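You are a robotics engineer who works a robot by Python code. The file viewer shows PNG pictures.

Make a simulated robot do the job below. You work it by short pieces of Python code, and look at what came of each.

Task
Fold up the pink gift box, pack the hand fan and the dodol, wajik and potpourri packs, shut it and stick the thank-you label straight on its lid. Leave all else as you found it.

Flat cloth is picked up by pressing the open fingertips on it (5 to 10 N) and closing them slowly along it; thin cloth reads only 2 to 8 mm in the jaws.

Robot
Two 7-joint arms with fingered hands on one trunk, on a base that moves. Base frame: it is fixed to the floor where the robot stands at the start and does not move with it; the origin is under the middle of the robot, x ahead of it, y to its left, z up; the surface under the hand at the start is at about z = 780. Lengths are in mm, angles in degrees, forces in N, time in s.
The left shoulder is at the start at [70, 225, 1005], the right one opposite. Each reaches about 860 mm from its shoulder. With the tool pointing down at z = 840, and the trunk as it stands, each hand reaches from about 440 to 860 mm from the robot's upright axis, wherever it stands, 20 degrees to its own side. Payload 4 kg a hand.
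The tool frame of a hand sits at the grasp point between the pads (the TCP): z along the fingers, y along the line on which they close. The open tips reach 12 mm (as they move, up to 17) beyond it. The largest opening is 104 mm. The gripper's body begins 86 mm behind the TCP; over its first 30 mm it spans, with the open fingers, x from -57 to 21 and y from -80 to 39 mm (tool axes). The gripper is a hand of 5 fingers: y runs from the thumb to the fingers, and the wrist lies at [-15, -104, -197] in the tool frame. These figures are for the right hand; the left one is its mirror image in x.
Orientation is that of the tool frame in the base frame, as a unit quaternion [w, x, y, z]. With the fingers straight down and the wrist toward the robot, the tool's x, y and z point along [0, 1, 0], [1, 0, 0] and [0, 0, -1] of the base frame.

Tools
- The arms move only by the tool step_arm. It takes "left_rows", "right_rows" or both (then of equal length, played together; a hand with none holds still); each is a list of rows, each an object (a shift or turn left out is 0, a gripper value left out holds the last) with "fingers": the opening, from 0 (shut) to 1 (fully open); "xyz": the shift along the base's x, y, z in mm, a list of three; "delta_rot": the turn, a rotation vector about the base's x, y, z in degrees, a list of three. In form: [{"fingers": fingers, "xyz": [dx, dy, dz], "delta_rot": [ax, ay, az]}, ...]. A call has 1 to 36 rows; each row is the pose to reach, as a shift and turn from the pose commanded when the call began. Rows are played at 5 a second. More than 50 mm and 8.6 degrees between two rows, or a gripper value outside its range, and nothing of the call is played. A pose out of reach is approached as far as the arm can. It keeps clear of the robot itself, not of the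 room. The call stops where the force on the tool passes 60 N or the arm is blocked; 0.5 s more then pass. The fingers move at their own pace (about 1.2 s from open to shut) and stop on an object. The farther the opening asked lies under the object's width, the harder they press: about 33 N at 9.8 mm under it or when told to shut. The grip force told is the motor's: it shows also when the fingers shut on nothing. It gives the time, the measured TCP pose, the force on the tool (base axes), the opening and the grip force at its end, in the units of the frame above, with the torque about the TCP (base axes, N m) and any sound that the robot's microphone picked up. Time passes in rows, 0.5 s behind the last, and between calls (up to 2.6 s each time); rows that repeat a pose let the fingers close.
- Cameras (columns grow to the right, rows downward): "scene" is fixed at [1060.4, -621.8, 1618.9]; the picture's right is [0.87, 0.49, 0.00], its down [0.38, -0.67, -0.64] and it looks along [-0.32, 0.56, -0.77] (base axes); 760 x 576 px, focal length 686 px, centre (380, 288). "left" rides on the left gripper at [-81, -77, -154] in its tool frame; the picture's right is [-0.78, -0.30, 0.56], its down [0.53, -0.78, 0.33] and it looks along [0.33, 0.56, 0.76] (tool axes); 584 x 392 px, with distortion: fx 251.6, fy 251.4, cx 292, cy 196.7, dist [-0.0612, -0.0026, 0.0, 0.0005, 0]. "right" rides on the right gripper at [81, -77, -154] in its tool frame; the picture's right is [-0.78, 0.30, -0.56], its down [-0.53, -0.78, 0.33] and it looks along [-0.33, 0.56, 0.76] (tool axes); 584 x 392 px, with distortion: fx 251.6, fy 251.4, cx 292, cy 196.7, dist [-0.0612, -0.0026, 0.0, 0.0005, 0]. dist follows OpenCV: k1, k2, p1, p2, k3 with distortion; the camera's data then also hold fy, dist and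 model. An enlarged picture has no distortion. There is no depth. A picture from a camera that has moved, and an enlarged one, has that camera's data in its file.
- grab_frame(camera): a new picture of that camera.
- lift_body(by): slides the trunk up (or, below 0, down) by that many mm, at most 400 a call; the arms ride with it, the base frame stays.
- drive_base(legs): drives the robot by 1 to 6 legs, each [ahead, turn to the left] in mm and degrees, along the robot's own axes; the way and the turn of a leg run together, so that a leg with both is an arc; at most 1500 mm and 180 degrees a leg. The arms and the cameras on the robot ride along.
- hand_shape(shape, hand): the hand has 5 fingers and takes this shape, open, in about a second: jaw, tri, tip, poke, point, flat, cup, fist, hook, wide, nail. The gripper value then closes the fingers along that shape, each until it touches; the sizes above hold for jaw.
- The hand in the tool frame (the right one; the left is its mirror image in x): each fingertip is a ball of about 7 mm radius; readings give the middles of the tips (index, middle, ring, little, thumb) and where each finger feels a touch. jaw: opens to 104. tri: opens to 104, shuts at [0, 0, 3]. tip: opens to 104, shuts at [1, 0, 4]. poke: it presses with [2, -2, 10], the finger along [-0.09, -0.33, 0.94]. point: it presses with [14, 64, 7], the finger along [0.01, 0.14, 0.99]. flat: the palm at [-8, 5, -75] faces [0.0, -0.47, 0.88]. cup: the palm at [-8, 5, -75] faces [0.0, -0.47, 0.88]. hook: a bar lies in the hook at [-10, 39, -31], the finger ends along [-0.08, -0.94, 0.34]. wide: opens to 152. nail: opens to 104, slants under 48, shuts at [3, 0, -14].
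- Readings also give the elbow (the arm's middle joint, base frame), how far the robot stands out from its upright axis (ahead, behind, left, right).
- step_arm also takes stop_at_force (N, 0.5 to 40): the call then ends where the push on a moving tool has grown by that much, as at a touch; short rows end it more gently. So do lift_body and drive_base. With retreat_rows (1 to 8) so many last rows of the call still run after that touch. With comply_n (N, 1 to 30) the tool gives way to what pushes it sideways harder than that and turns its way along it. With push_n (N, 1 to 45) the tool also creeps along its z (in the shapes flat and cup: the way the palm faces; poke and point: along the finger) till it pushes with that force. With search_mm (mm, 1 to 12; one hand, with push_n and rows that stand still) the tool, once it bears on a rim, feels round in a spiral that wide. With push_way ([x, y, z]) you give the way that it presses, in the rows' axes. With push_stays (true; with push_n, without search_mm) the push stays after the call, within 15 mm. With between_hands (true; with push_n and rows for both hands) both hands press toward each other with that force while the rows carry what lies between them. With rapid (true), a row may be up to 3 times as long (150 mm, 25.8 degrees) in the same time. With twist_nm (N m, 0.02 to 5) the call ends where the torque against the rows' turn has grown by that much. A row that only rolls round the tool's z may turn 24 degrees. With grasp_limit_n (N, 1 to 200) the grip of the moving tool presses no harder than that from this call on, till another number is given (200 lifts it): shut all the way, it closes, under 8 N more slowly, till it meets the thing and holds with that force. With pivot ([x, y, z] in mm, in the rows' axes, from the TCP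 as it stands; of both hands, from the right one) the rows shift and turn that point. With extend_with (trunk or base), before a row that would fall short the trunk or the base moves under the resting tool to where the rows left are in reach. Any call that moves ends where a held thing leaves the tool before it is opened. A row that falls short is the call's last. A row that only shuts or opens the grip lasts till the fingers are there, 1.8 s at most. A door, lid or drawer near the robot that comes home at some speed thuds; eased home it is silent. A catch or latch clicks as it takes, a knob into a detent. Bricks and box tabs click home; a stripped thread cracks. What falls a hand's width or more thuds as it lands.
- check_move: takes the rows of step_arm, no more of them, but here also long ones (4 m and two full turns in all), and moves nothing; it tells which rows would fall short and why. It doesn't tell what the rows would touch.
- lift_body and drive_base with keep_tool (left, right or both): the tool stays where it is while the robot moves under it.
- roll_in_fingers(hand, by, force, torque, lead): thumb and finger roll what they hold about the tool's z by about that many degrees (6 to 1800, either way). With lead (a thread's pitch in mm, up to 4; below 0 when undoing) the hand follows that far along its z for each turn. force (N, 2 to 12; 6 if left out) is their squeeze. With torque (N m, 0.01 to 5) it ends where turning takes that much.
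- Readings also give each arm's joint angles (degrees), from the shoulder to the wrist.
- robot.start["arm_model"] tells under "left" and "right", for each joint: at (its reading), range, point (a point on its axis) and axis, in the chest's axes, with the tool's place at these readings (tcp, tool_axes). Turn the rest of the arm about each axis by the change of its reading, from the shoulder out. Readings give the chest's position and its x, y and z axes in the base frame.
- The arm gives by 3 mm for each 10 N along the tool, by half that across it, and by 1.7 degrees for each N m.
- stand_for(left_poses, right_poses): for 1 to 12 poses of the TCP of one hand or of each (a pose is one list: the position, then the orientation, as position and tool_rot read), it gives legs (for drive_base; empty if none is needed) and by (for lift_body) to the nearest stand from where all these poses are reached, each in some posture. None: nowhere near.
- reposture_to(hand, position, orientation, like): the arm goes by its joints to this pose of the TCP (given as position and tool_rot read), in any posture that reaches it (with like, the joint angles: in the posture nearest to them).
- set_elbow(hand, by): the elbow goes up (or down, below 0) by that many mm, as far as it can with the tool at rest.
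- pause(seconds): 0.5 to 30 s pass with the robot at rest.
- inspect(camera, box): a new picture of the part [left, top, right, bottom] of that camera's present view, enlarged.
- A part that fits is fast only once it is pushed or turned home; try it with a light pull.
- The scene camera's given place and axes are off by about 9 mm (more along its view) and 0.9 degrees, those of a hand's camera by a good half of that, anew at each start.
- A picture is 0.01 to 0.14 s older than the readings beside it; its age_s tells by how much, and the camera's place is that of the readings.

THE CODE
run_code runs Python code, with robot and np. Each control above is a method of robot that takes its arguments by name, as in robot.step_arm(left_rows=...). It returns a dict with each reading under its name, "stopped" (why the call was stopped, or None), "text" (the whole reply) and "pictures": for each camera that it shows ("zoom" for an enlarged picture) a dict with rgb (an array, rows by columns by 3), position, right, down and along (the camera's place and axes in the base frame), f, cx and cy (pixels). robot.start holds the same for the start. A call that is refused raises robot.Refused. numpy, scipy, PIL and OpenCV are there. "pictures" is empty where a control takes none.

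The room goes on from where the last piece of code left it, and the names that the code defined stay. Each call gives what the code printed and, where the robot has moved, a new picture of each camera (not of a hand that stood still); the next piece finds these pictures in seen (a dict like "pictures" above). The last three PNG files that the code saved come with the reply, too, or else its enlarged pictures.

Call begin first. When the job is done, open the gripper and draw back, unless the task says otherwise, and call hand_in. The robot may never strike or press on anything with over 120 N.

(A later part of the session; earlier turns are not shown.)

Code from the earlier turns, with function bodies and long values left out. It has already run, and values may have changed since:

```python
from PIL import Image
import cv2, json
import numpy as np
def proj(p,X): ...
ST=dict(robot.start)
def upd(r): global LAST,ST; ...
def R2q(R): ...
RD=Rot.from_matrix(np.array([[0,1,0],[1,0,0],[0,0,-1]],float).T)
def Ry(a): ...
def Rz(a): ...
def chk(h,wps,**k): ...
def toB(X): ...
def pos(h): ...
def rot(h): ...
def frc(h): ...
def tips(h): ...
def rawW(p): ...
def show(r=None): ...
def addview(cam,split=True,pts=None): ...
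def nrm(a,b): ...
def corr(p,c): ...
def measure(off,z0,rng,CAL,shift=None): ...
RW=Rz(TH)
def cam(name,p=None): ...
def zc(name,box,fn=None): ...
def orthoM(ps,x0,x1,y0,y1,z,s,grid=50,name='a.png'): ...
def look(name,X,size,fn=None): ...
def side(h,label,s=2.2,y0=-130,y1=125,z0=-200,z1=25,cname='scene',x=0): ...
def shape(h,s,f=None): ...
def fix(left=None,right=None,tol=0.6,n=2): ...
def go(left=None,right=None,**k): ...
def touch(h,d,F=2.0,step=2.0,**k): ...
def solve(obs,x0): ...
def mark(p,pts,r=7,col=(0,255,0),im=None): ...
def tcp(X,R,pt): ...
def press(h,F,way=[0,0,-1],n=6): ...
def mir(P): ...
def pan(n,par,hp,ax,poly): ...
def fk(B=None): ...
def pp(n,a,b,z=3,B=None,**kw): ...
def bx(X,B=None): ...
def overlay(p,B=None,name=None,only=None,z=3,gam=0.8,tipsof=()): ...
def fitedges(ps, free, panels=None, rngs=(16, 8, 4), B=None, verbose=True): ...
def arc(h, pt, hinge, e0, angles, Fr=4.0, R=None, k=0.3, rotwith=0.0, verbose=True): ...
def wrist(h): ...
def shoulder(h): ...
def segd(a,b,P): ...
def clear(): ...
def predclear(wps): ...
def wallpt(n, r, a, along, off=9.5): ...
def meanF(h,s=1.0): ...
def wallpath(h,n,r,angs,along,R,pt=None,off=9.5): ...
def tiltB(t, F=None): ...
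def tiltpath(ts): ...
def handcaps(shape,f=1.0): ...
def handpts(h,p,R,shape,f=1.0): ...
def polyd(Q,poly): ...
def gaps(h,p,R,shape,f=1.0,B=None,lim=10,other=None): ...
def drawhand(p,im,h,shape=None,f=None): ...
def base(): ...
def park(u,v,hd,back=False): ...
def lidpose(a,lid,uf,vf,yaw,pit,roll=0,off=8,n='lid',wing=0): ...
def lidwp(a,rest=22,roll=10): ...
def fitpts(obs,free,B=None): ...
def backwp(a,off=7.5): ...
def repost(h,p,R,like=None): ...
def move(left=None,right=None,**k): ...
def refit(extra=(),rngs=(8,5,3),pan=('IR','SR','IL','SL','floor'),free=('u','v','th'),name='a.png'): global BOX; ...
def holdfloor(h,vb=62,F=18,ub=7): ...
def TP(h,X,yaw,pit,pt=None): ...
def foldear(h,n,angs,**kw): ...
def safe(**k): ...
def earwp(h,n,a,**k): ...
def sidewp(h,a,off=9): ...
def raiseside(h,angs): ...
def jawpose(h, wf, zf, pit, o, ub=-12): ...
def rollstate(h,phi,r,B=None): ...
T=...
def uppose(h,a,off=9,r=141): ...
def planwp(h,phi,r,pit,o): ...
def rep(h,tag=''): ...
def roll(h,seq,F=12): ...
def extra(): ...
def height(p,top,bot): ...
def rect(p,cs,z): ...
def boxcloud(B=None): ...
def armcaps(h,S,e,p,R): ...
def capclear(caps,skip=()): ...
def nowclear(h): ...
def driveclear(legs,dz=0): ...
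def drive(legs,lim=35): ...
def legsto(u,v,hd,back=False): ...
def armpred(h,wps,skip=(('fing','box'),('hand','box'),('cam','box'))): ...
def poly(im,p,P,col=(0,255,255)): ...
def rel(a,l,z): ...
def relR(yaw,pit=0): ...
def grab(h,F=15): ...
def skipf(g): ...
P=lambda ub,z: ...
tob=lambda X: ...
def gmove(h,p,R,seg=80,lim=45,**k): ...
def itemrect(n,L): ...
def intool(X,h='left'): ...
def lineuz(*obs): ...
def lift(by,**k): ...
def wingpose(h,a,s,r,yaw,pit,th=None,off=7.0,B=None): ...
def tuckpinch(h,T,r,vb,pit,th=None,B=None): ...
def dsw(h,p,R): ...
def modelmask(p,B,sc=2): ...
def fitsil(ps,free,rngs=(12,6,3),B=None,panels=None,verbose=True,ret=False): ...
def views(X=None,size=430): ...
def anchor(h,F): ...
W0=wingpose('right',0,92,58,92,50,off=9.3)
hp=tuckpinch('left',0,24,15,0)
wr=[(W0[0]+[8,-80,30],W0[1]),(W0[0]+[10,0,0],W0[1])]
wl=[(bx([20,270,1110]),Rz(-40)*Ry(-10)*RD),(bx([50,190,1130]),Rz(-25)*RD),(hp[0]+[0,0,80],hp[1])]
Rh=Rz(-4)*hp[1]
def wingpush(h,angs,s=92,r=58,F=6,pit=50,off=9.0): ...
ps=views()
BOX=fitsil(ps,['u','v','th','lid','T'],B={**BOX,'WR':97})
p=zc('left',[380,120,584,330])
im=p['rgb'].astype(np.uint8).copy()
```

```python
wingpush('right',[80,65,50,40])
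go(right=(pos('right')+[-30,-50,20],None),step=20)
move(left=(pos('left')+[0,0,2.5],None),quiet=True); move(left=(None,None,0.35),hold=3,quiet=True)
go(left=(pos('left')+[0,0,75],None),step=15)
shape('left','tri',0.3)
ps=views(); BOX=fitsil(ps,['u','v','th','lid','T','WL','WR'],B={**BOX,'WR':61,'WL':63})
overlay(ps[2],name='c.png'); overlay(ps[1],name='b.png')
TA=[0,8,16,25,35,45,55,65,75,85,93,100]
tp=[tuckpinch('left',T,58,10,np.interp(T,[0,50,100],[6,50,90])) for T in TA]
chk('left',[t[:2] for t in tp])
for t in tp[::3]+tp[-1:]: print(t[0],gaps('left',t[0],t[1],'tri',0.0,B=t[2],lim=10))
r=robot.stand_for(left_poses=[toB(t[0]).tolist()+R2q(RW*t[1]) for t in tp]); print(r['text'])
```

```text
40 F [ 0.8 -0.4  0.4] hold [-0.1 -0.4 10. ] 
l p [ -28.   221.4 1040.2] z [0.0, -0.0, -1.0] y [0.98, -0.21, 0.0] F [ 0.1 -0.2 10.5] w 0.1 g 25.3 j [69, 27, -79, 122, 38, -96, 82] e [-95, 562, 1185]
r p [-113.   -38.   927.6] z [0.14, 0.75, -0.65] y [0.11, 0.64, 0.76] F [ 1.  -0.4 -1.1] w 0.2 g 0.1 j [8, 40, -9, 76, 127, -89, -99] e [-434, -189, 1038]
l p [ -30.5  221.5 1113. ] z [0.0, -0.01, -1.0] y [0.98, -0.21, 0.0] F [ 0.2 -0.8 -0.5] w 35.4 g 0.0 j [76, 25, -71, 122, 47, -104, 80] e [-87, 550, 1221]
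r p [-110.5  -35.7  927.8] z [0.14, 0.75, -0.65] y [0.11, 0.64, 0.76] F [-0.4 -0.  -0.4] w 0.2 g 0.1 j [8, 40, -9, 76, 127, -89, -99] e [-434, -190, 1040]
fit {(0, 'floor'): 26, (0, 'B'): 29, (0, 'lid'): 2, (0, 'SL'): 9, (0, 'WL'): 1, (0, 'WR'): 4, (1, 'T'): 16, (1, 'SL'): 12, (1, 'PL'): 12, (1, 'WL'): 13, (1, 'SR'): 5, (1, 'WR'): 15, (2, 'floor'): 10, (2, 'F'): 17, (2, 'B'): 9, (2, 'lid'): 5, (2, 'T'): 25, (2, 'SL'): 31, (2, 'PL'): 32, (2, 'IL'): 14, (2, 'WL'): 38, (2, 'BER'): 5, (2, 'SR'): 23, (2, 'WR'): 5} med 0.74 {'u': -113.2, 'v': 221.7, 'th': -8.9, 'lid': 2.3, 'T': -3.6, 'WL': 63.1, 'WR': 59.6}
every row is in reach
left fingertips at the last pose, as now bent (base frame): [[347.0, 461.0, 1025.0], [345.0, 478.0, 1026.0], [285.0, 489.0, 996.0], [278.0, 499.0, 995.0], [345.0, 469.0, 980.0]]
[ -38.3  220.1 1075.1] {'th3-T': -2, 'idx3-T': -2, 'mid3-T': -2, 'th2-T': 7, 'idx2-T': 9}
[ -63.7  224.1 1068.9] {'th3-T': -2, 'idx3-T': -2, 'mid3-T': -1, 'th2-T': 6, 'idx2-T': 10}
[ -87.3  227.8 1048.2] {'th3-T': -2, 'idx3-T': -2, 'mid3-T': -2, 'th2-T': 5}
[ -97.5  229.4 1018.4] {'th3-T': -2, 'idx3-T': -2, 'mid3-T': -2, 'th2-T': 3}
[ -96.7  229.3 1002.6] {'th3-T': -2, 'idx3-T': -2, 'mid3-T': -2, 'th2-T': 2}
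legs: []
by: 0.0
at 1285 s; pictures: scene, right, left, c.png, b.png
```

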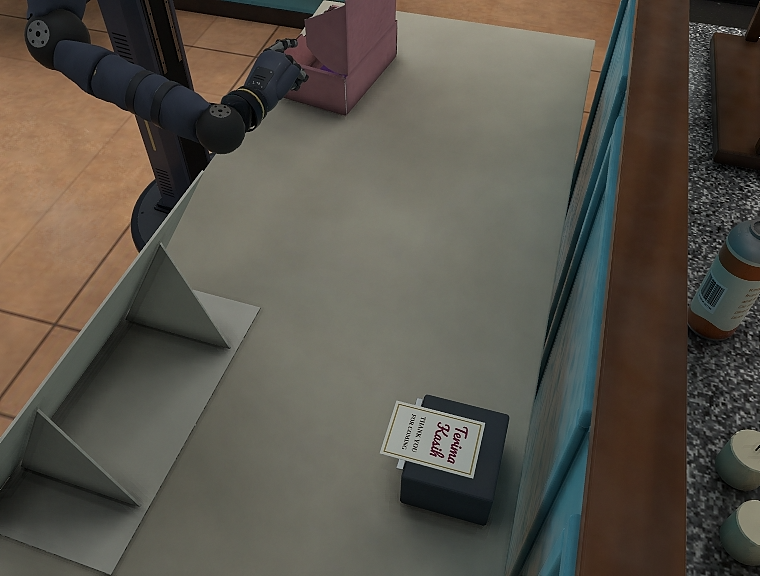

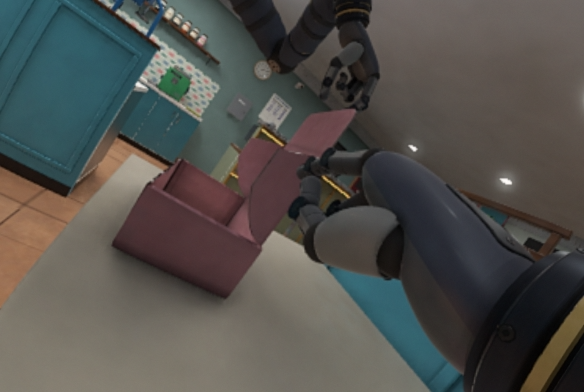

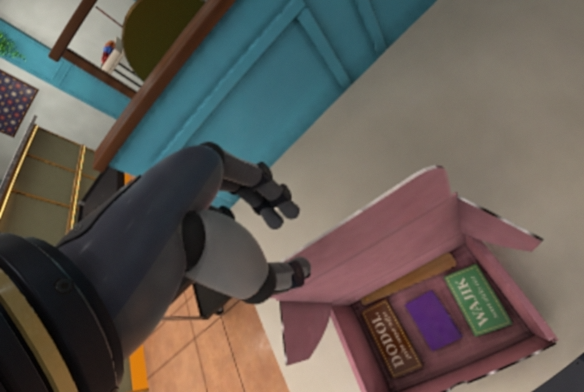

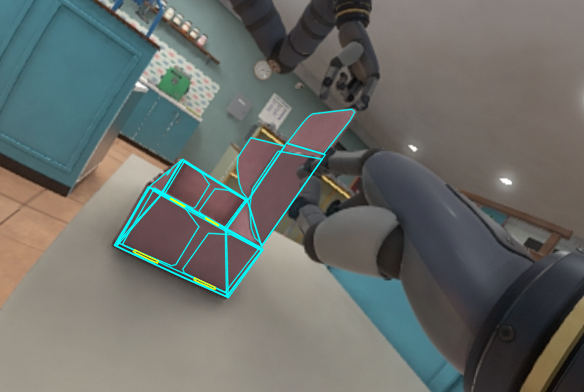

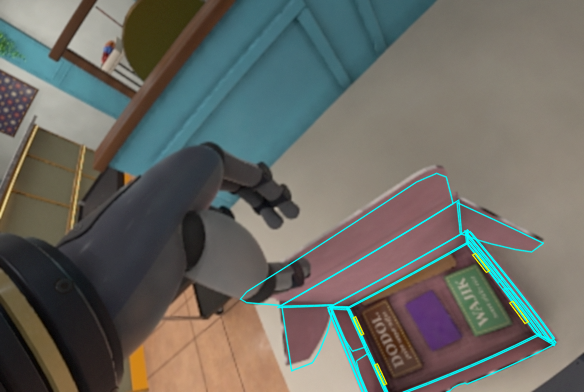

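```python
BOX.update(lid=0.6,T=0)
def tuckarc(Ts,F=16):
    ws=[tuckpinch('left',T,58,10,np.interp(T,[0,50,100],[4,50,91]))[:2] for T in Ts]
    move(left=ws,step=5,astep=4,hold=2,quiet=True,stop_at_force=F); print(Ts[-1],Rz(-BOX['th']).apply(frc('left')),ST['left_grip_width'],LAST['left_touch'],LAST['stopped'] or '')
t0=tuckpinch('left',0,58,10,4)
go(left=[(t0[0]+[0,0,35],t0[1]),t0[:2]],step=10,stop_at_force=4); print(LAST['stopped'])
grab('left',25)
tuckarc([5,10,16,22])
p=look('right',bx([60,0,960]),420); overlay(p,{**BOX,'T':22},name='a.png',only=['lid','T','SR'])
tuckarc([30,38,45])
p=look('right',bx([60,0,960]),420); overlay(p,{**BOX,'T':45},name='b.png',only=['lid','T','SR'])
```

```text
l p [ -30.   219.3 1076. ] z [0.07, -0.01, -1.0] y [0.99, -0.16, 0.07] F [-1.  -0.1 -0.4] w 30.8 g 0.0 j [75, 26, -81, 124, 39, -101, 88] e [-84, 556, 1215]
r p [-110.4  -35.9  927.7] z [0.14, 0.75, -0.65] y [0.11, 0.64, 0.76] F [-0.4  0.1  0.1] w 0.2 g 0.0 j [8, 39, -10, 75, 127, -89, -99] e [-430, -189, 1040]
None
l p [ -29.8  219.1 1075.9] z [0.07, -0.02, -1.0] y [0.99, -0.16, 0.07] F [ 0.2 -0.3 -0.1] w 0.0 g 25.3 j [75, 26, -81, 125, 39, -101, 88] e [-84, 556, 1215]
r p [-111.2  -38.9  926.6] z [0.14, 0.75, -0.65] y [0.11, 0.64, 0.76] F [-0.1  0.1  0. ] w 0.2 g 0.1 j [8, 39, -10, 75, 127, -89, -99] e [-430, -189, 1040]
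touch [[-6.9, 0.6, 3.4], [11.4, -0.4, 3.3], None, None, [1.0, -2.7, 3.2]]
22 [-1.   1.   4.6] 0.0 [[-7.1, 1.0, 2.5], [9.3, 1.6, 3.8], None, None, [0.4, -2.1, 3.2]] 
45 [-3.6 -2.  15.2] 0.0 [[-7.3, 2.2, 3.5], [9.5, 1.8, 3.3], None, None, [0.1, -0.9, 3.4]]
at 1296 s; pictures: scene, left, a.png, b.png
```

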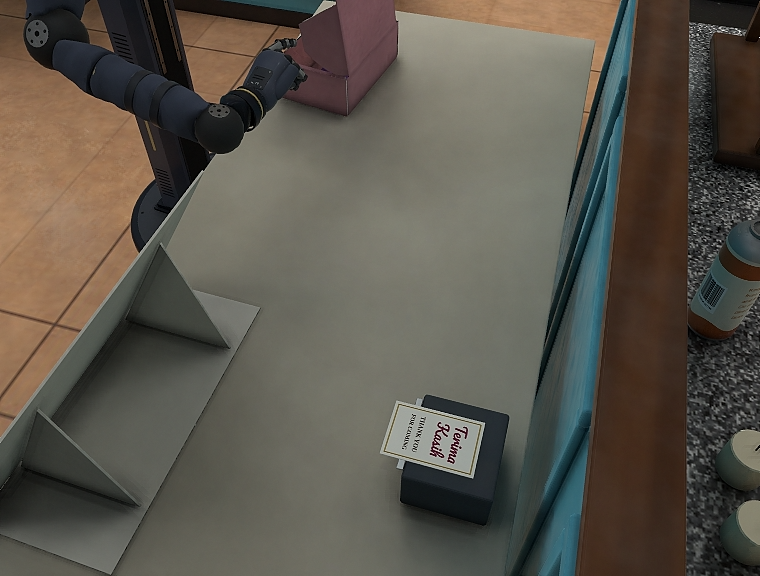

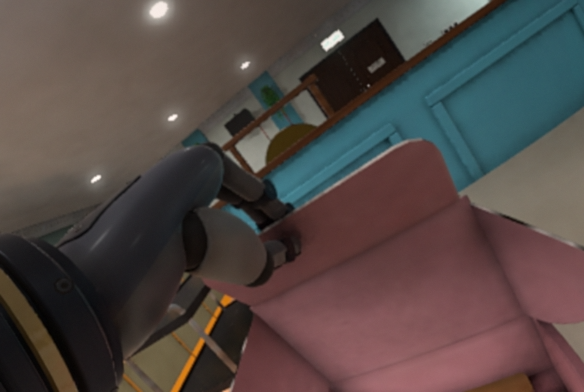

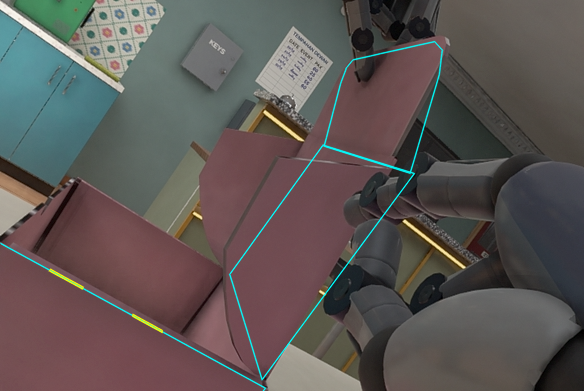

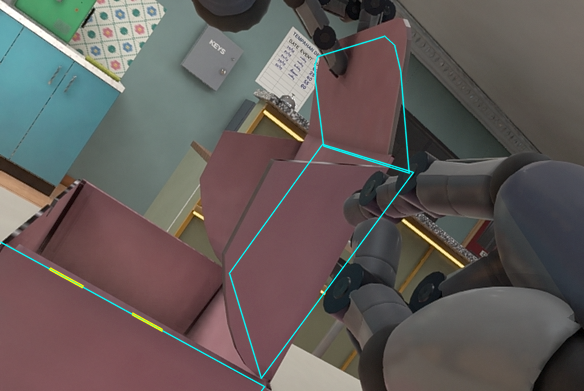

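```python
ps=[look('scene',bx([0,0,835]),430),look('right',bx([30,0,940]),480),cam('left')]
B=fitsil(ps,['u','v','th','lid','T'],B={**BOX,'lid':6,'T':32})
overlay(ps[1],B,name='a.png'); overlay(ps[2],B,name='b.png')
def inpanel(n,X,B=None):
    R,t=fk(B)[n]; return np.round(R.T@(np.array(X)-t),1)
print(inpanel('T',pos('left')+rot('left').apply([0,0,3.5]),B))
```

```text
fit {(0, 'floor'): 24, (0, 'B'): 31, (0, 'lid'): 2, (0, 'SL'): 9, (0, 'WL'): 2, (0, 'WR'): 5, (1, 'F'): 17, (1, 'B'): 1, (1, 'lid'): 8, (1, 'T'): 19, (1, 'SL'): 3, (1, 'PL'): 19, (1, 'WL'): 33, (1, 'BER'): 1, (1, 'SR'): 4, (1, 'WR'): 10, (2, 'T'): 24, (2, 'SR'): 4, (2, 'PR'): 2, (2, 'WR'): 9} med 0.39 {'u': -109.9, 'v': 216.2, 'th': -9.1, 'lid': 10.5, 'T': 15.0}
[362.7  12.2   1.8]
at 1296 s; pictures: a.png, b.png
```

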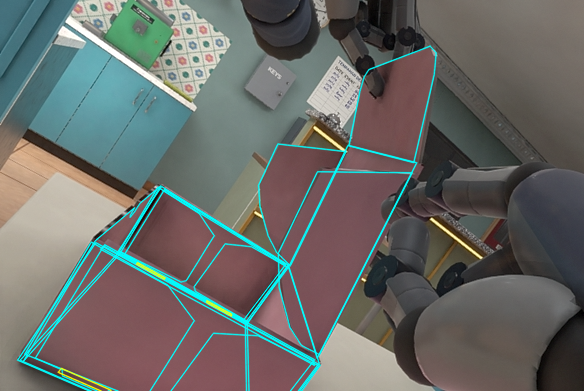

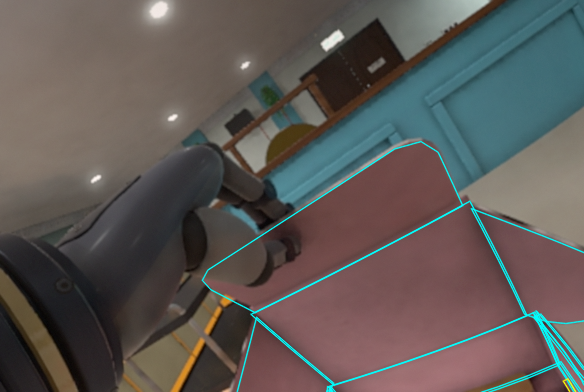

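```python
BOX=B
move(left=(None,None,0),hold=2,grasp_limit_n=33,quiet=True)
def tuckarc(seq,r,F=10):
    ws=[tuckpinch('left',T,r,12,pit,th=th)[:2] for T,th,pit in seq]
    move(left=ws,step=3,astep=4,hold=2,quiet=True,stop_at_force=F); print(seq[-1],Rz(-BOX['th']).apply(frc('left')),ST['left_grip_width'],ST['left_gripper_force'],LAST['stopped'] or '')
def tstate(T,lid):
    global BOX,ps
    ps=[look('scene',bx([0,0,835]),430),look('right',bx([30,0,940]),480),cam('left')]
    BOX=fitsil(ps,['u','v','th','lid','T'],B={**BOX,'lid':lid,'T':T},verbose=False)
    q=inpanel('T',pos('left')+rot('left').apply([0,0,3.5])); print({k:round(BOX[k],1) for k in('u','v','th','lid','T')},'pinch',q); return q[0]-308.5
tuckarc([(28,6,44),(38,5,47)],54); r_=tstate(33,7.5)
overlay(ps[1],name='a.png'); overlay(ps[2],name='b.png')
```

```text
(38, 5, 47) [-2.5  3.4 10.9] 0.0 32.9 
{'u': -109.7, 'v': 216.8, 'th': -8.7, 'lid': 5.5, 'T': 43.4} pinch [362.5  12.8  -0.4]
at 1298 s; pictures: scene, left, a.png, b.png
```

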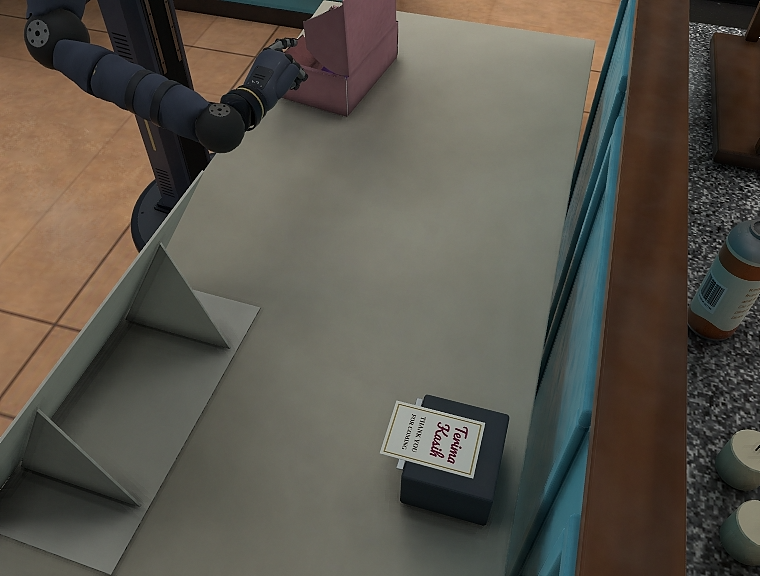

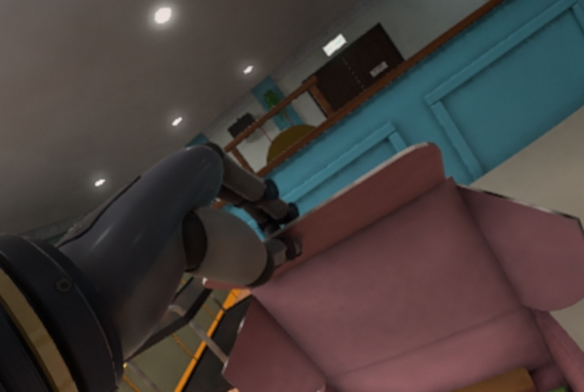

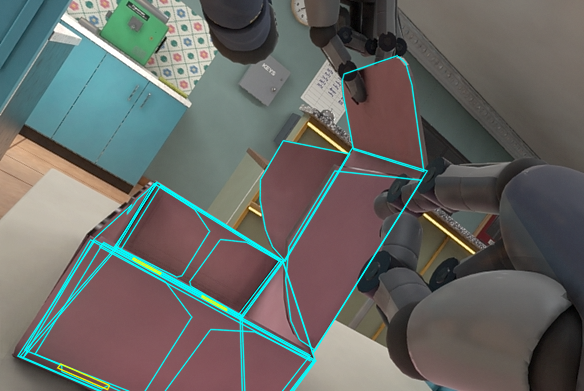

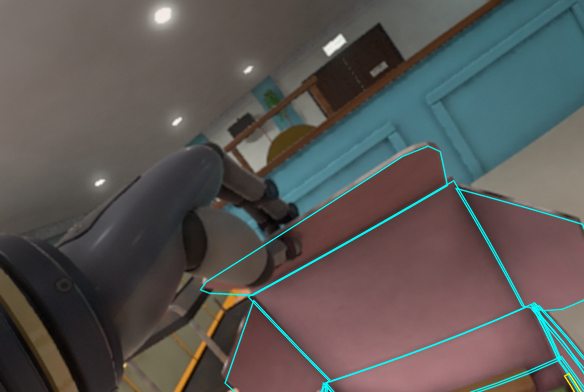

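```python
tuckarc([(52,3,53),(62,2,61),(72,1,69)],54); r_=tstate(72,2.5)
tuckarc([(81,0,76),(90,-1,83),(99,-2,90)],r_); r_=tstate(99,0); print(nowclear('left'),ST['left_joint angles'] if 'left_joint angles' in ST else '')
overlay(ps[1],name='a.png'); overlay(ps[2],name='b.png')
```

```text
(72, 1, 69) [-1.9 -0.1  7.8] 0.0 33.1 
{'u': -108.7, 'v': 213.7, 'th': -8.7, 'lid': 3.3, 'T': 76.3} pinch [361.1  13.4  -1.6]
(99, -2, 90) [-1.3  2.   5.5] 0.0 33.2 
{'u': -108.0, 'v': 214.7, 'th': -8.6, 'lid': -0.2, 'T': 102.1} pinch [360.5  11.1  -0.3]
{'card': (558, 'cam'), 'box': (-47, 'fing'), 'disp': (796, 'fing')} [27.8, 22.1, -97.8, 96.7, -99.9, -99.6, 104.0]
at 1303 s; pictures: scene, left, a.png, b.png
```

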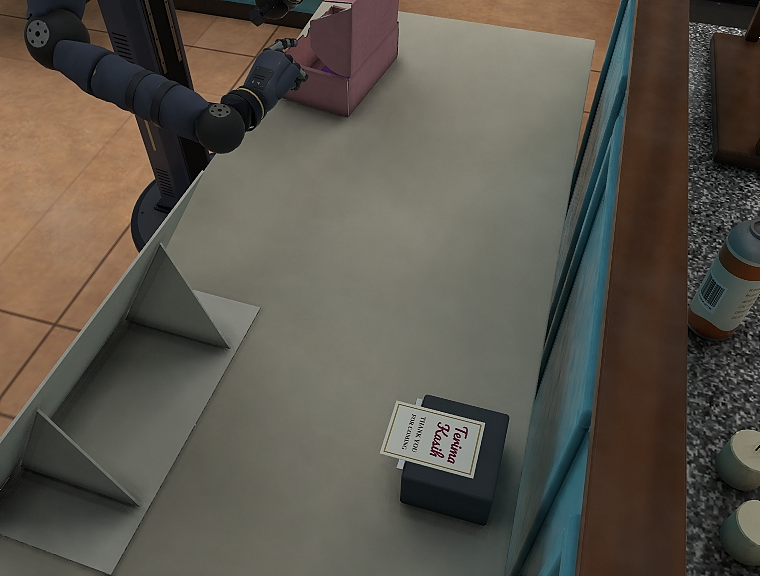

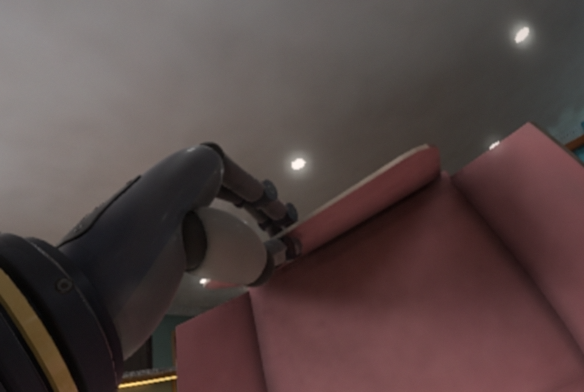

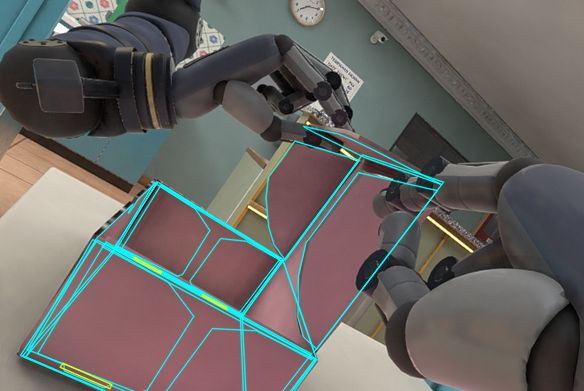

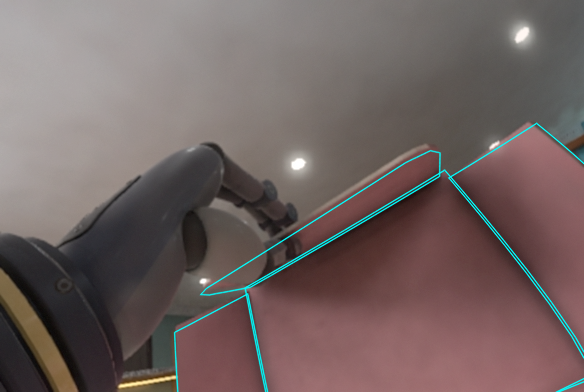

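```python
tuckarc([(90,-1,83),(78,0,74),(66,0,65)],52,F=14); r_=tstate(66,1)
move(left=(None,None,0.3),hold=3,quiet=True,grasp_limit_n=200)
p0=pos('left')-rot('left').apply([0,0,55])
go(left=(p0,rot('left')),step=12)
ps=[look('scene',bx([0,0,835]),430),look('right',bx([30,0,940]),480),cam('left')]
BOX=fitsil(ps,['u','v','th','lid','T','WL','WR'],B={**BOX,'T':63,'lid':1.5})
overlay(ps[1],name='a.png'); overlay(ps[2],name='b.png')
# model of the two-finger entry
for th in (0,20,35,50):
  for h in('left',):
    w=wingpose(h,94,118,27,85,50,th=th,off=9); print(th,w[0],gaps(h,w[0],w[1],'point',1.0,B={**w[2],'WR':94},lim=12))
w=wingpose('left',60,118,27,85,50,th=0,off=9); print(gaps('left',w[0],w[1],'point',1.0,B=w[2],lim=12))
```

```text
(66, 0, 65) [-1.5 -0.4  2.2] 0.0 33.3 
{'u': -108.5, 'v': 213.8, 'th': -8.5, 'lid': 0.4, 'T': 71.8} pinch [360.   11.9  -0.9]
l p [-124.4  231.1 1056.3] z [0.89, -0.13, -0.43] y [0.42, -0.07, 0.9] F [0.6 0.3 0.4] w 31.5 g 0.0 j [23, 25, -94, 129, -82, -95, 77] e [-262, 578, 1005]
r p [-111.   -36.4  926.4] z [0.14, 0.75, -0.65] y [0.11, 0.64, 0.76] F [ 0.2 -0.4  0.2] w 0.2 g 0.1 j [8, 40, -9, 76, 127, -89, -99] e [-432, -188, 1036]
fit {(0, 'floor'): 19, (0, 'F'): 2, (0, 'B'): 27, (0, 'lid'): 2, (0, 'SL'): 11, (0, 'PL'): 2, (0, 'WL'): 2, (0, 'WR'): 4, (1, 'floor'): 2, (1, 'F'): 19, (1, 'B'): 2, (1, 'lid'): 6, (1, 'T'): 27, (1, 'SL'): 6, (1, 'PL'): 20, (1, 'WL'): 39, (1, 'BER'): 1, (1, 'SR'): 5, (1, 'WR'): 6, (2, 'T'): 24, (2, 'SR'): 2, (2, 'PR'): 2, (2, 'WR'): 14} med 0.51 {'u': -108.5, 'v': 213.9, 'th': -8.5, 'lid': 0.1, 'T': 66.3, 'WL': 67.9, 'WR': 60.5}
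0 [-24.7 362.8 934.4] {'idx3-WL': 1}
20 [-62.9 368.6 917.8] {'idx3-WL': 1}
35 [-86.6 372.2 897.2] {'idx3-WL': 1}
50 [-104.3  374.8  871. ] {'idx3-WL': 1}
{'idx3-WL': 1}
at 1311 s; pictures: scene, left, a.png, b.png
```

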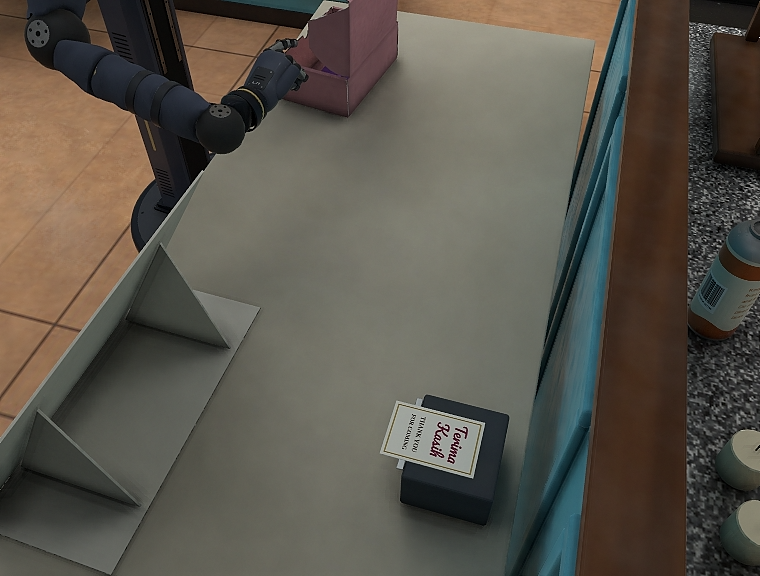

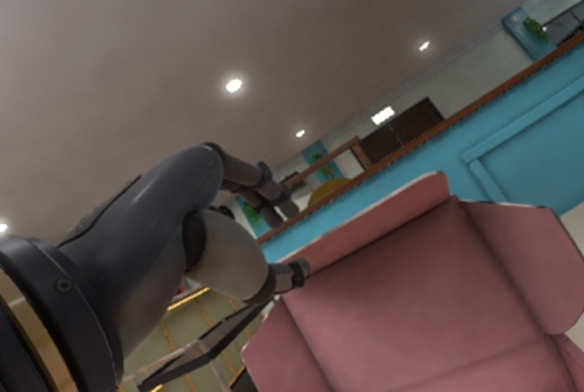

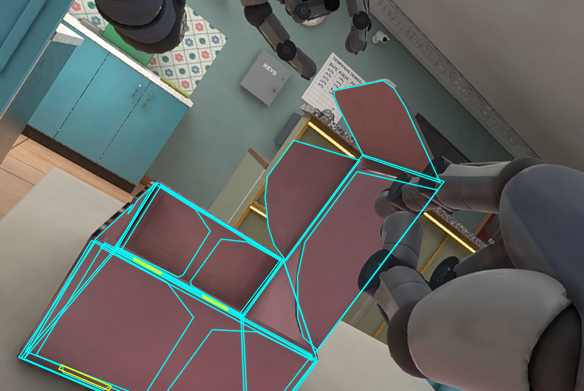

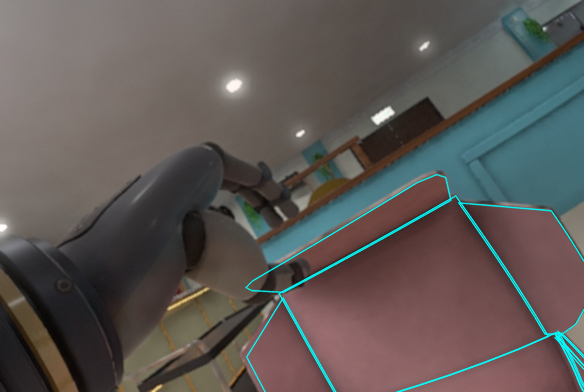

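```python
BOX.update(WL=62,WR=60,T=65)
wl0=wingpose('left',60,118,27,85,50,off=9); wr0=wingpose('right',60,118,27,85,50,off=9)
vh=Rz(BOX['th']).apply([0,1,0]); uh=Rz(BOX['th']).apply([1,0,0])
pathL=[(pos('left')+[-20,60,20],Rz(-25)*Ry(-50)*RD),(np.array([-110,430,1050.]),Rz(-65)*Ry(-35)*RD),(wl0[0]+vh*90+[0,0,30],wl0[1])]
print(armpred('left',pathL,skip=())); chk('left',pathL)
chk('left',pathL+[wl0[:2]]+[wingpose('left',94,118,27,85,50,th=t,off=9)[:2] for t in(0,25,54)])
chk('right',[wr0[:2]]+[wingpose('right',94,118,27,85,50,th=t,off=9)[:2] for t in(0,25,54)])
```

```text
({'card': (638, 'fing'), 'box': (7, 'fing'), 'disp': (856, 'fing')}, array([-233.,  729., 1169.]), 553)
left hand would fall short: row 1, 2, 3, 4, 5, 6, 7, 8 (row 1: the arm would meet the robot's body; short by 16.0 mm and 5.0 degrees; another posture of the arm reaches the last pose; with extend_with the robot looks for a place from which the rows are in reach)
left fingertips at the last pose, as now bent (base frame): [[378.0, 700.0, 980.0], [393.0, 703.0, 980.0], [399.0, 769.0, 995.0], [408.0, 777.0, 999.0], [380.0, 732.0, 944.0]]
left hand would fall short: row 1, 2, 3, 4, 5, 6, 7, 8, 9, 10, 11, 12, 13, 14 (row 1: the arm would meet the robot's body; short by 16.0 mm and 5.0 degrees; another posture of the arm reaches the last pose; with extend_with the robot looks for a place from which the rows are in reach)
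left fingertips at the last pose, as now bent (base frame): [[291.0, 588.0, 878.0], [307.0, 591.0, 878.0], [312.0, 657.0, 894.0], [322.0, 665.0, 897.0], [294.0, 620.0, 843.0]]
every row is in reach
right fingertips at the last pose, as now bent (base frame): [[311.0, 328.0, 911.0], [334.0, 239.0, 895.0], [349.0, 234.0, 897.0], [361.0, 230.0, 899.0], [307.0, 287.0, 905.0]]
at 1311 s; pictures: scene
```

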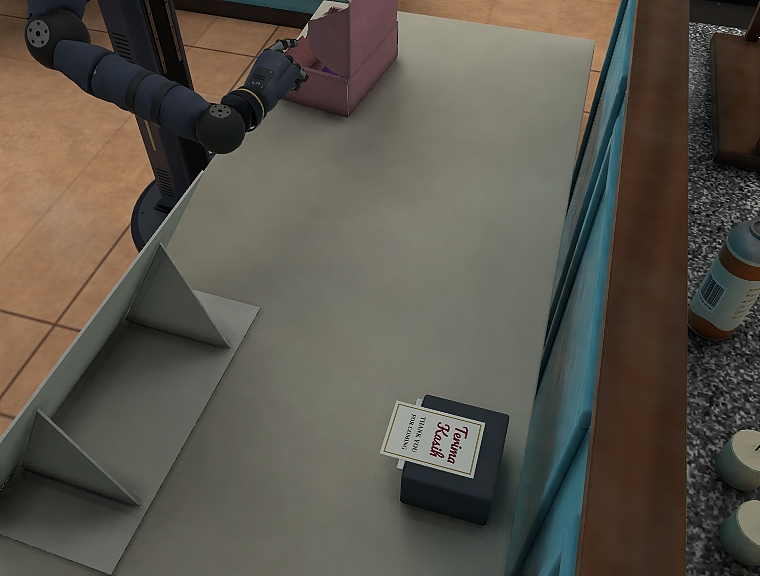

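```python
pathL=[(np.array([-110,232,1100.]),Rz(-8)*Ry(-40)*RD),(np.array([-50,260,1130.]),Rz(-15)*Ry(-12)*RD),(np.array([-20,400,1110.]),Rz(-45)*Ry(-12)*RD),(np.array([-25,460,1030.]),Rz(-78)*Ry(-30)*RD),(wl0[0]+vh*80+[0,0,25],wl0[1])]
print(armpred('left',pathL,skip=())); 
chk('left',pathL+[wl0[:2]]+[wingpose('left',94,118,27,85,50,th=t,off=9)[:2] for t in(0,25,54)])
```

```text
({'card': (603, 'cam'), 'box': (0, 'fing'), 'disp': (835, 'fing')}, array([-225.,  490., 1009.]), 550)
left hand would fall short: row 1, 2, 3, 4, 5, 6, 7, 8, 9, 10, 11, 12, 13, 14, 15, 16, 17, 18 (row 1: the arm would meet the robot's body; short by 16.0 mm and 8.0 degrees; another posture of the arm reaches the last pose; with extend_with the robot looks for a place from which the rows are in reach)
left fingertips at the last pose, as now bent (base frame): [[291.0, 588.0, 878.0], [307.0, 591.0, 878.0], [312.0, 657.0, 894.0], [322.0, 665.0, 897.0], [294.0, 620.0, 843.0]]
at 1311 s; pictures: scene
```

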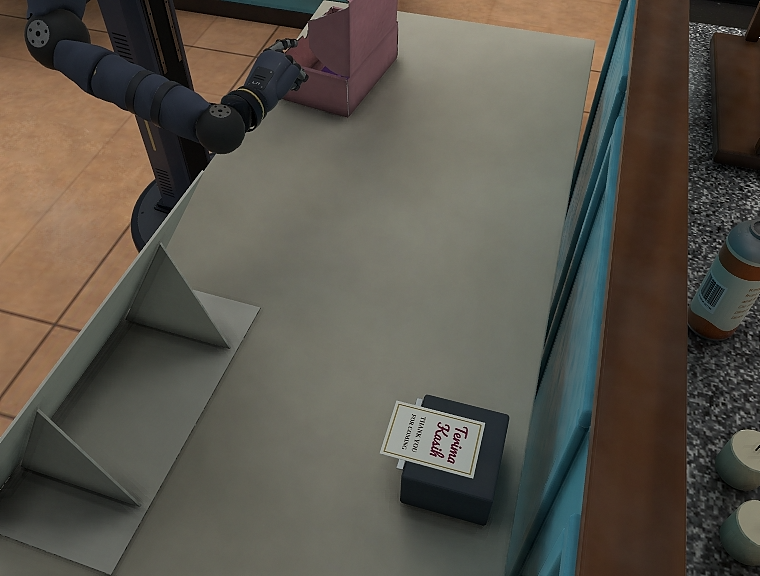

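```python
r=upd(robot.drive_base(legs=[[-110,0]],keep_tool='left')); print(r['stopped']); show(); print(base())
pathL=[(np.array([-140,300,1085.]),Rz(-25)*Ry(-50)*RD),(np.array([-130,440,1050.]),Rz(-65)*Ry(-35)*RD),(np.array([-140,470,980.]),Rz(-85)*Ry(-45)*RD)]
print(armpred('left',pathL,skip=())); chk('left',pathL)
```

```text
None
l p [-123.8  229.5 1055.8] z [0.89, -0.13, -0.43] y [0.42, -0.07, 0.9] F [ 0.3  0.7 -0.4] w 31.5 g 0.1 j [32, 26, -84, 119, -66, -86, 85] e [-324, 588, 1033]
r p [-220.7  -22.1  926.9] z [0.14, 0.75, -0.65] y [0.11, 0.64, 0.76] F [-0.4  0.2  0.1] w 0.2 g 0.0 j [8, 40, -9, 76, 127, -89, -99] e [-544, -174, 1038]
[-606.5  273.    -8.4]
({'card': (640, 'fing'), 'box': (8, 'fing'), 'disp': (858, 'fing')}, array([-439.,  757., 1115.]), 480)
every row is in reach
left fingertips at the last pose, as now bent (base frame): [[239.0, 671.0, 994.0], [254.0, 676.0, 994.0], [250.0, 741.0, 1015.0], [259.0, 750.0, 1019.0], [236.0, 706.0, 962.0]]
at 1313 s; pictures: scene, right
```

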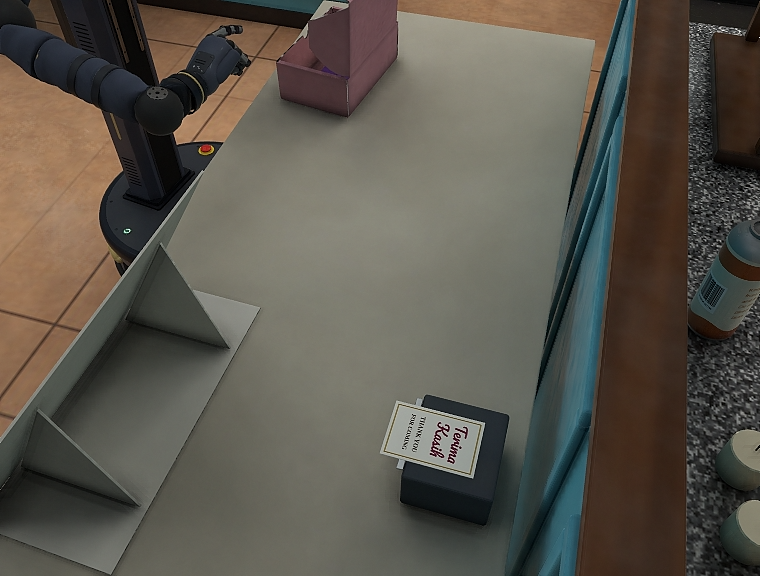

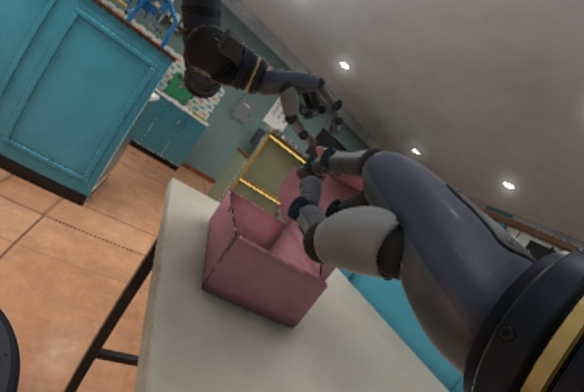

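```python
go(left=pathL,step=20); shape('left','point',1.0)
drive([[55,0]],lim=20); lift(-80); show()
ps=views(); BOX=fitsil(ps,['u','v','th','lid','T','WL','WR'])
overlay(ps[1],name='a.png'); overlay(ps[2],name='b.png')
wl0=wingpose('left',58,118,27,85,50,off=9); wr0=wingpose('right',58,118,27,85,50,off=9)
for h,w0 in(('left',wl0),('right',wr0)):
    ww=[w0[:2]]+[wingpose(h,94,118,27,85,50,th=t,off=9)[:2] for t in(0,25,54)]
    chk(h,ww); print(armpred(h,ww))
```

```text
l p [-141.   469.5  982.4] z [0.06, -0.7, -0.71] y [0.06, -0.71, 0.71] F [0.  0.5 0.6] w 31.5 g 0.0 j [5, 61, -20, 90, -33, 66, 80] e [-433, 765, 1126]
r p [-220.7  -22.   927. ] z [0.14, 0.75, -0.65] y [0.11, 0.64, 0.76] F [-0.2  0.3 -0.3] w 0.2 g 0.1 j [8, 40, -9, 76, 127, -89, -99] e [-544, -174, 1038]
{'card': (129, 'rfa'), 'box': (66, 'rfing'), 'disp': (462, 'rfa')} (array([-552.,  265.]), np.float64(-8.4))
base [-553.   264.3   -8.1] 
shoulder z 1210.0 
l p [-84.6 463.  902.8] z [0.06, -0.7, -0.71] y [0.06, -0.7, 0.71] F [ 1.  -0.1  0.5] w 0.0 g 0.0 j [5, 61, -20, 90, -33, 66, 80] e [-378, 755, 1045]
r p [-164.6  -29.3  847.1] z [0.14, 0.75, -0.65] y [0.11, 0.64, 0.76] F [-0.8  0.9  0.3] w 0.2 g 0.0 j [8, 40, -10, 76, 128, -89, -99] e [-491, -180, 958]
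fit {(0, 'floor'): 22, (0, 'F'): 3, (0, 'B'): 31, (0, 'lid'): 2, (0, 'SL'): 10, (0, 'PL'): 1, (0, 'WL'): 2, (0, 'FER'): 1, (0, 'SR'): 8, (0, 'WR'): 1, (1, 'floor'): 43, (1, 'F'): 35, (1, 'lid'): 4, (1, 'T'): 43, (1, 'SL'): 26, (1, 'WL'): 4, (1, 'FER'): 12, (1, 'SR'): 30, (1, 'PR'): 29, (1, 'WR'): 26, (2, 'floor'): 24, (2, 'F'): 28, (2, 'B'): 1, (2, 'lid'): 2, (2, 'T'): 56, (2, 'FEL'): 16, (2, 'SL'): 45, (2, 'PL'): 31, (2, 'IL'): 30, (2, 'WL'): 36, (2, 'SR'): 21, (2, 'WR'): 2} med 0.6 {'u': -108.7, 'v': 214.0, 'th': -8.3, 'lid': 0.4, 'T': 68.4, 'WL': 68.5, 'WR': 86.5}
every row is in reach
left fingertips at the last pose, as now bent (base frame): [[288.0, 564.0, 910.0], [296.0, 656.0, 894.0], [310.0, 663.0, 895.0], [321.0, 670.0, 897.0], [277.0, 604.0, 903.0]]
({'card': (748, 'fing'), 'box': (186, 'fa'), 'disp': (891, 'fing')}, array([-323.,  734., 1046.]), 490)
every row is in reach
right fingertips at the last pose, as now bent (base frame): [[309.0, 328.0, 911.0], [334.0, 240.0, 894.0], [349.0, 234.0, 897.0], [361.0, 230.0, 899.0], [306.0, 287.0, 904.0]]
({'card': (129, 'fa'), 'box': (207, 'fa'), 'disp': (434, 'fa')}, array([-495., -189.,  965.]), 481)
at 1324 s; pictures: scene, right, left, a.png, b.png
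```

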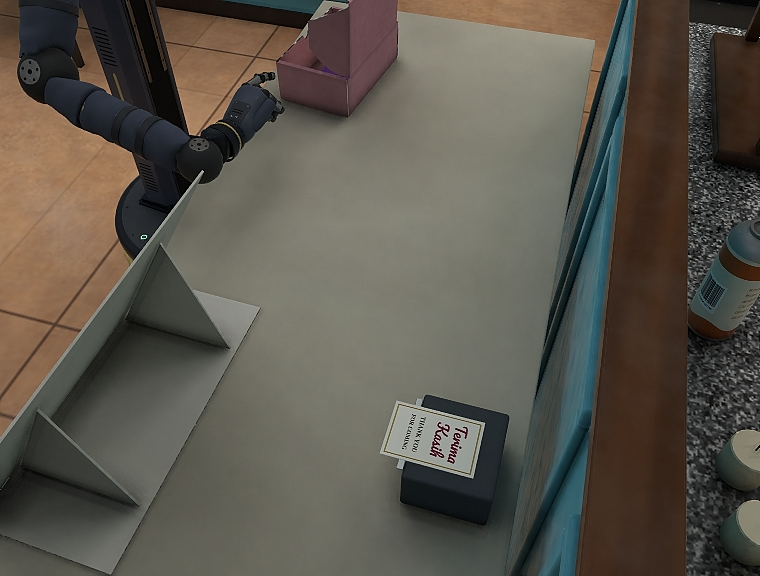

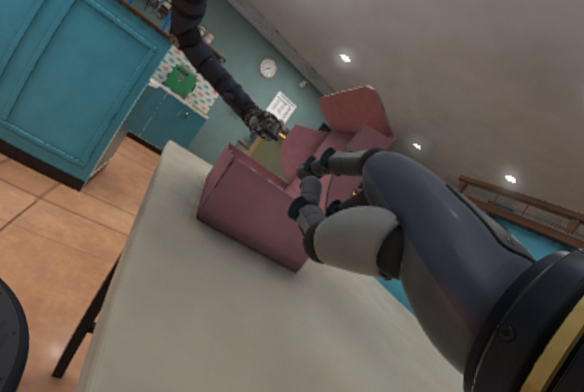

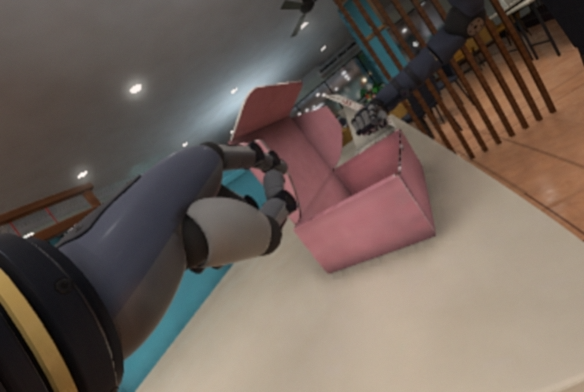

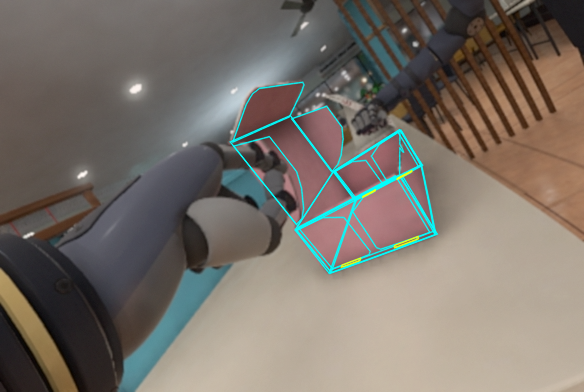

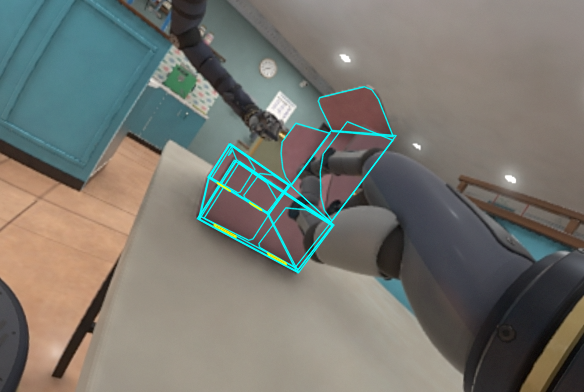

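```python
BOX.update(WL=62,WR=60,T=65)
S_,R_=118,27
def both(a,th,s=None,r=None):
    return [wingpose(h,a,s or S_,r or R_,85,50,th=th,off=8.8)[:2] for h in('left','right')]
def wingest():
    out=[]
    for h,sg in(('left',1),('right',-1)):
        q=inpanel('lid',tips(h)[0]); d=np.array([sg*q[1]-110,q[2]-1.5]); L=np.linalg.norm(d)
        a=np.degrees(np.arctan2(d[1],d[0])+np.arcsin(min(10.3/L,1))); out.append((round(q[0]-159.5,1),round(np.sqrt(max(L*L-106,0)),1),round(a,1)))
    return out
def rep2(tag): print(tag,'FL',Rz(-BOX['th']).apply(frc('left')),'FR',Rz(-BOX['th']).apply(frc('right')),wingest(),LAST['stopped'] or '')
th0=BOX['lid']-90+BOX['B']
l,r=both(58,th0)
go(left=[(l[0]+vh*45+[0,0,5],l[1]),(l[0]+vh*6,l[1])],right=[(r[0]-vh*45+[0,0,5],r[1]),(r[0]-vh*6,r[1])],step=15); rep2('near')
for grp in [(58,66,74),(82,89),(96,)]:
    ws=[both(a,th0) for a in grp]
    move(left=[w[0] for w in ws],right=[w[1] for w in ws],step=2,hold=3,quiet=True,stop_at_force=12); rep2(str(grp[-1]))
ps=views(); BOX=fitsil(ps,['u','v','th','lid','T'],B={**BOX,'WL':95,'WR':95}); rep2('fit')
overlay(ps[0],name='a.png'); overlay(ps[1],name='b.png'); overlay(ps[2],name='c.png')
```

```text
l p [-10.9 383.9 935.7] z [-0.05, -0.76, -0.64] y [-0.04, -0.64, 0.76] F [ 0.2 -1.1 -0.7] w 0.0 g 0.0 j [31, 45, -32, 74, -41, 75, 88] e [-282, 680, 1011]
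r p [-62.7  24.  934.4] z [0.18, 0.75, -0.64] y [0.15, 0.62, 0.77] F [-0.  -0.2  0.2] w 0.2 g 0.1 j [24, 34, -15, 78, 123, -80, -83] e [-408, -162, 966]
near FL [ 0.3 -1.  -0.7] FR [-0.  -0.2  0.2] [(np.float64(118.7), np.float64(33.7), np.float64(47.4)), (np.float64(116.8), np.float64(33.8), np.float64(47.3))] 
74 FL [ 0.4  1.2 -0.2] FR [ 0.3 -1.3  0.5] [(np.float64(118.6), np.float64(25.9), np.float64(77.4)), (np.float64(117.8), np.float64(27.1), np.float64(72.7))] 
89 FL [ 0.1  2.  -0.5] FR [-0.1 -2.1  0.2] [(np.float64(116.6), np.float64(26.0), np.float64(86.2)), (np.float64(116.3), np.float64(26.9), np.float64(87.2))] 
96 FL [ 0.4  3.6 -0.4] FR [ 0.8 -2.9  0.1] [(np.float64(117.4), np.float64(27.9), np.float64(96.4)), (np.float64(118.1), np.float64(27.3), np.float64(93.9))] 
fit {(0, 'floor'): 21, (0, 'B'): 31, (0, 'lid'): 2, (0, 'SL'): 9, (0, 'WR'): 5, (1, 'floor'): 16, (1, 'F'): 13, (1, 'lid'): 7, (1, 'T'): 31, (1, 'SL'): 20, (1, 'WL'): 9, (1, 'SR'): 6, (1, 'PR'): 13, (1, 'WR'): 19, (2, 'F'): 20, (2, 'B'): 2, (2, 'lid'): 7, (2, 'T'): 25, (2, 'SL'): 7, (2, 'PL'): 11, (2, 'WL'): 23, (2, 'BER'): 1, (2, 'SR'): 14, (2, 'WR'): 9} med 0.41 {'u': -109.5, 'v': 211.9, 'th': -8.1, 'lid': 4.4, 'T': 67.7}
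fit FL [ 0.4  3.6 -0.4] FR [ 0.8 -2.9  0.1] [(np.float64(119.1), np.float64(19.2), np.float64(93.5)), (np.float64(119.8), np.float64(17.6), np.float64(102.3))]
at 1335 s; pictures: scene, right, left, a.png, b.png, c.png
```

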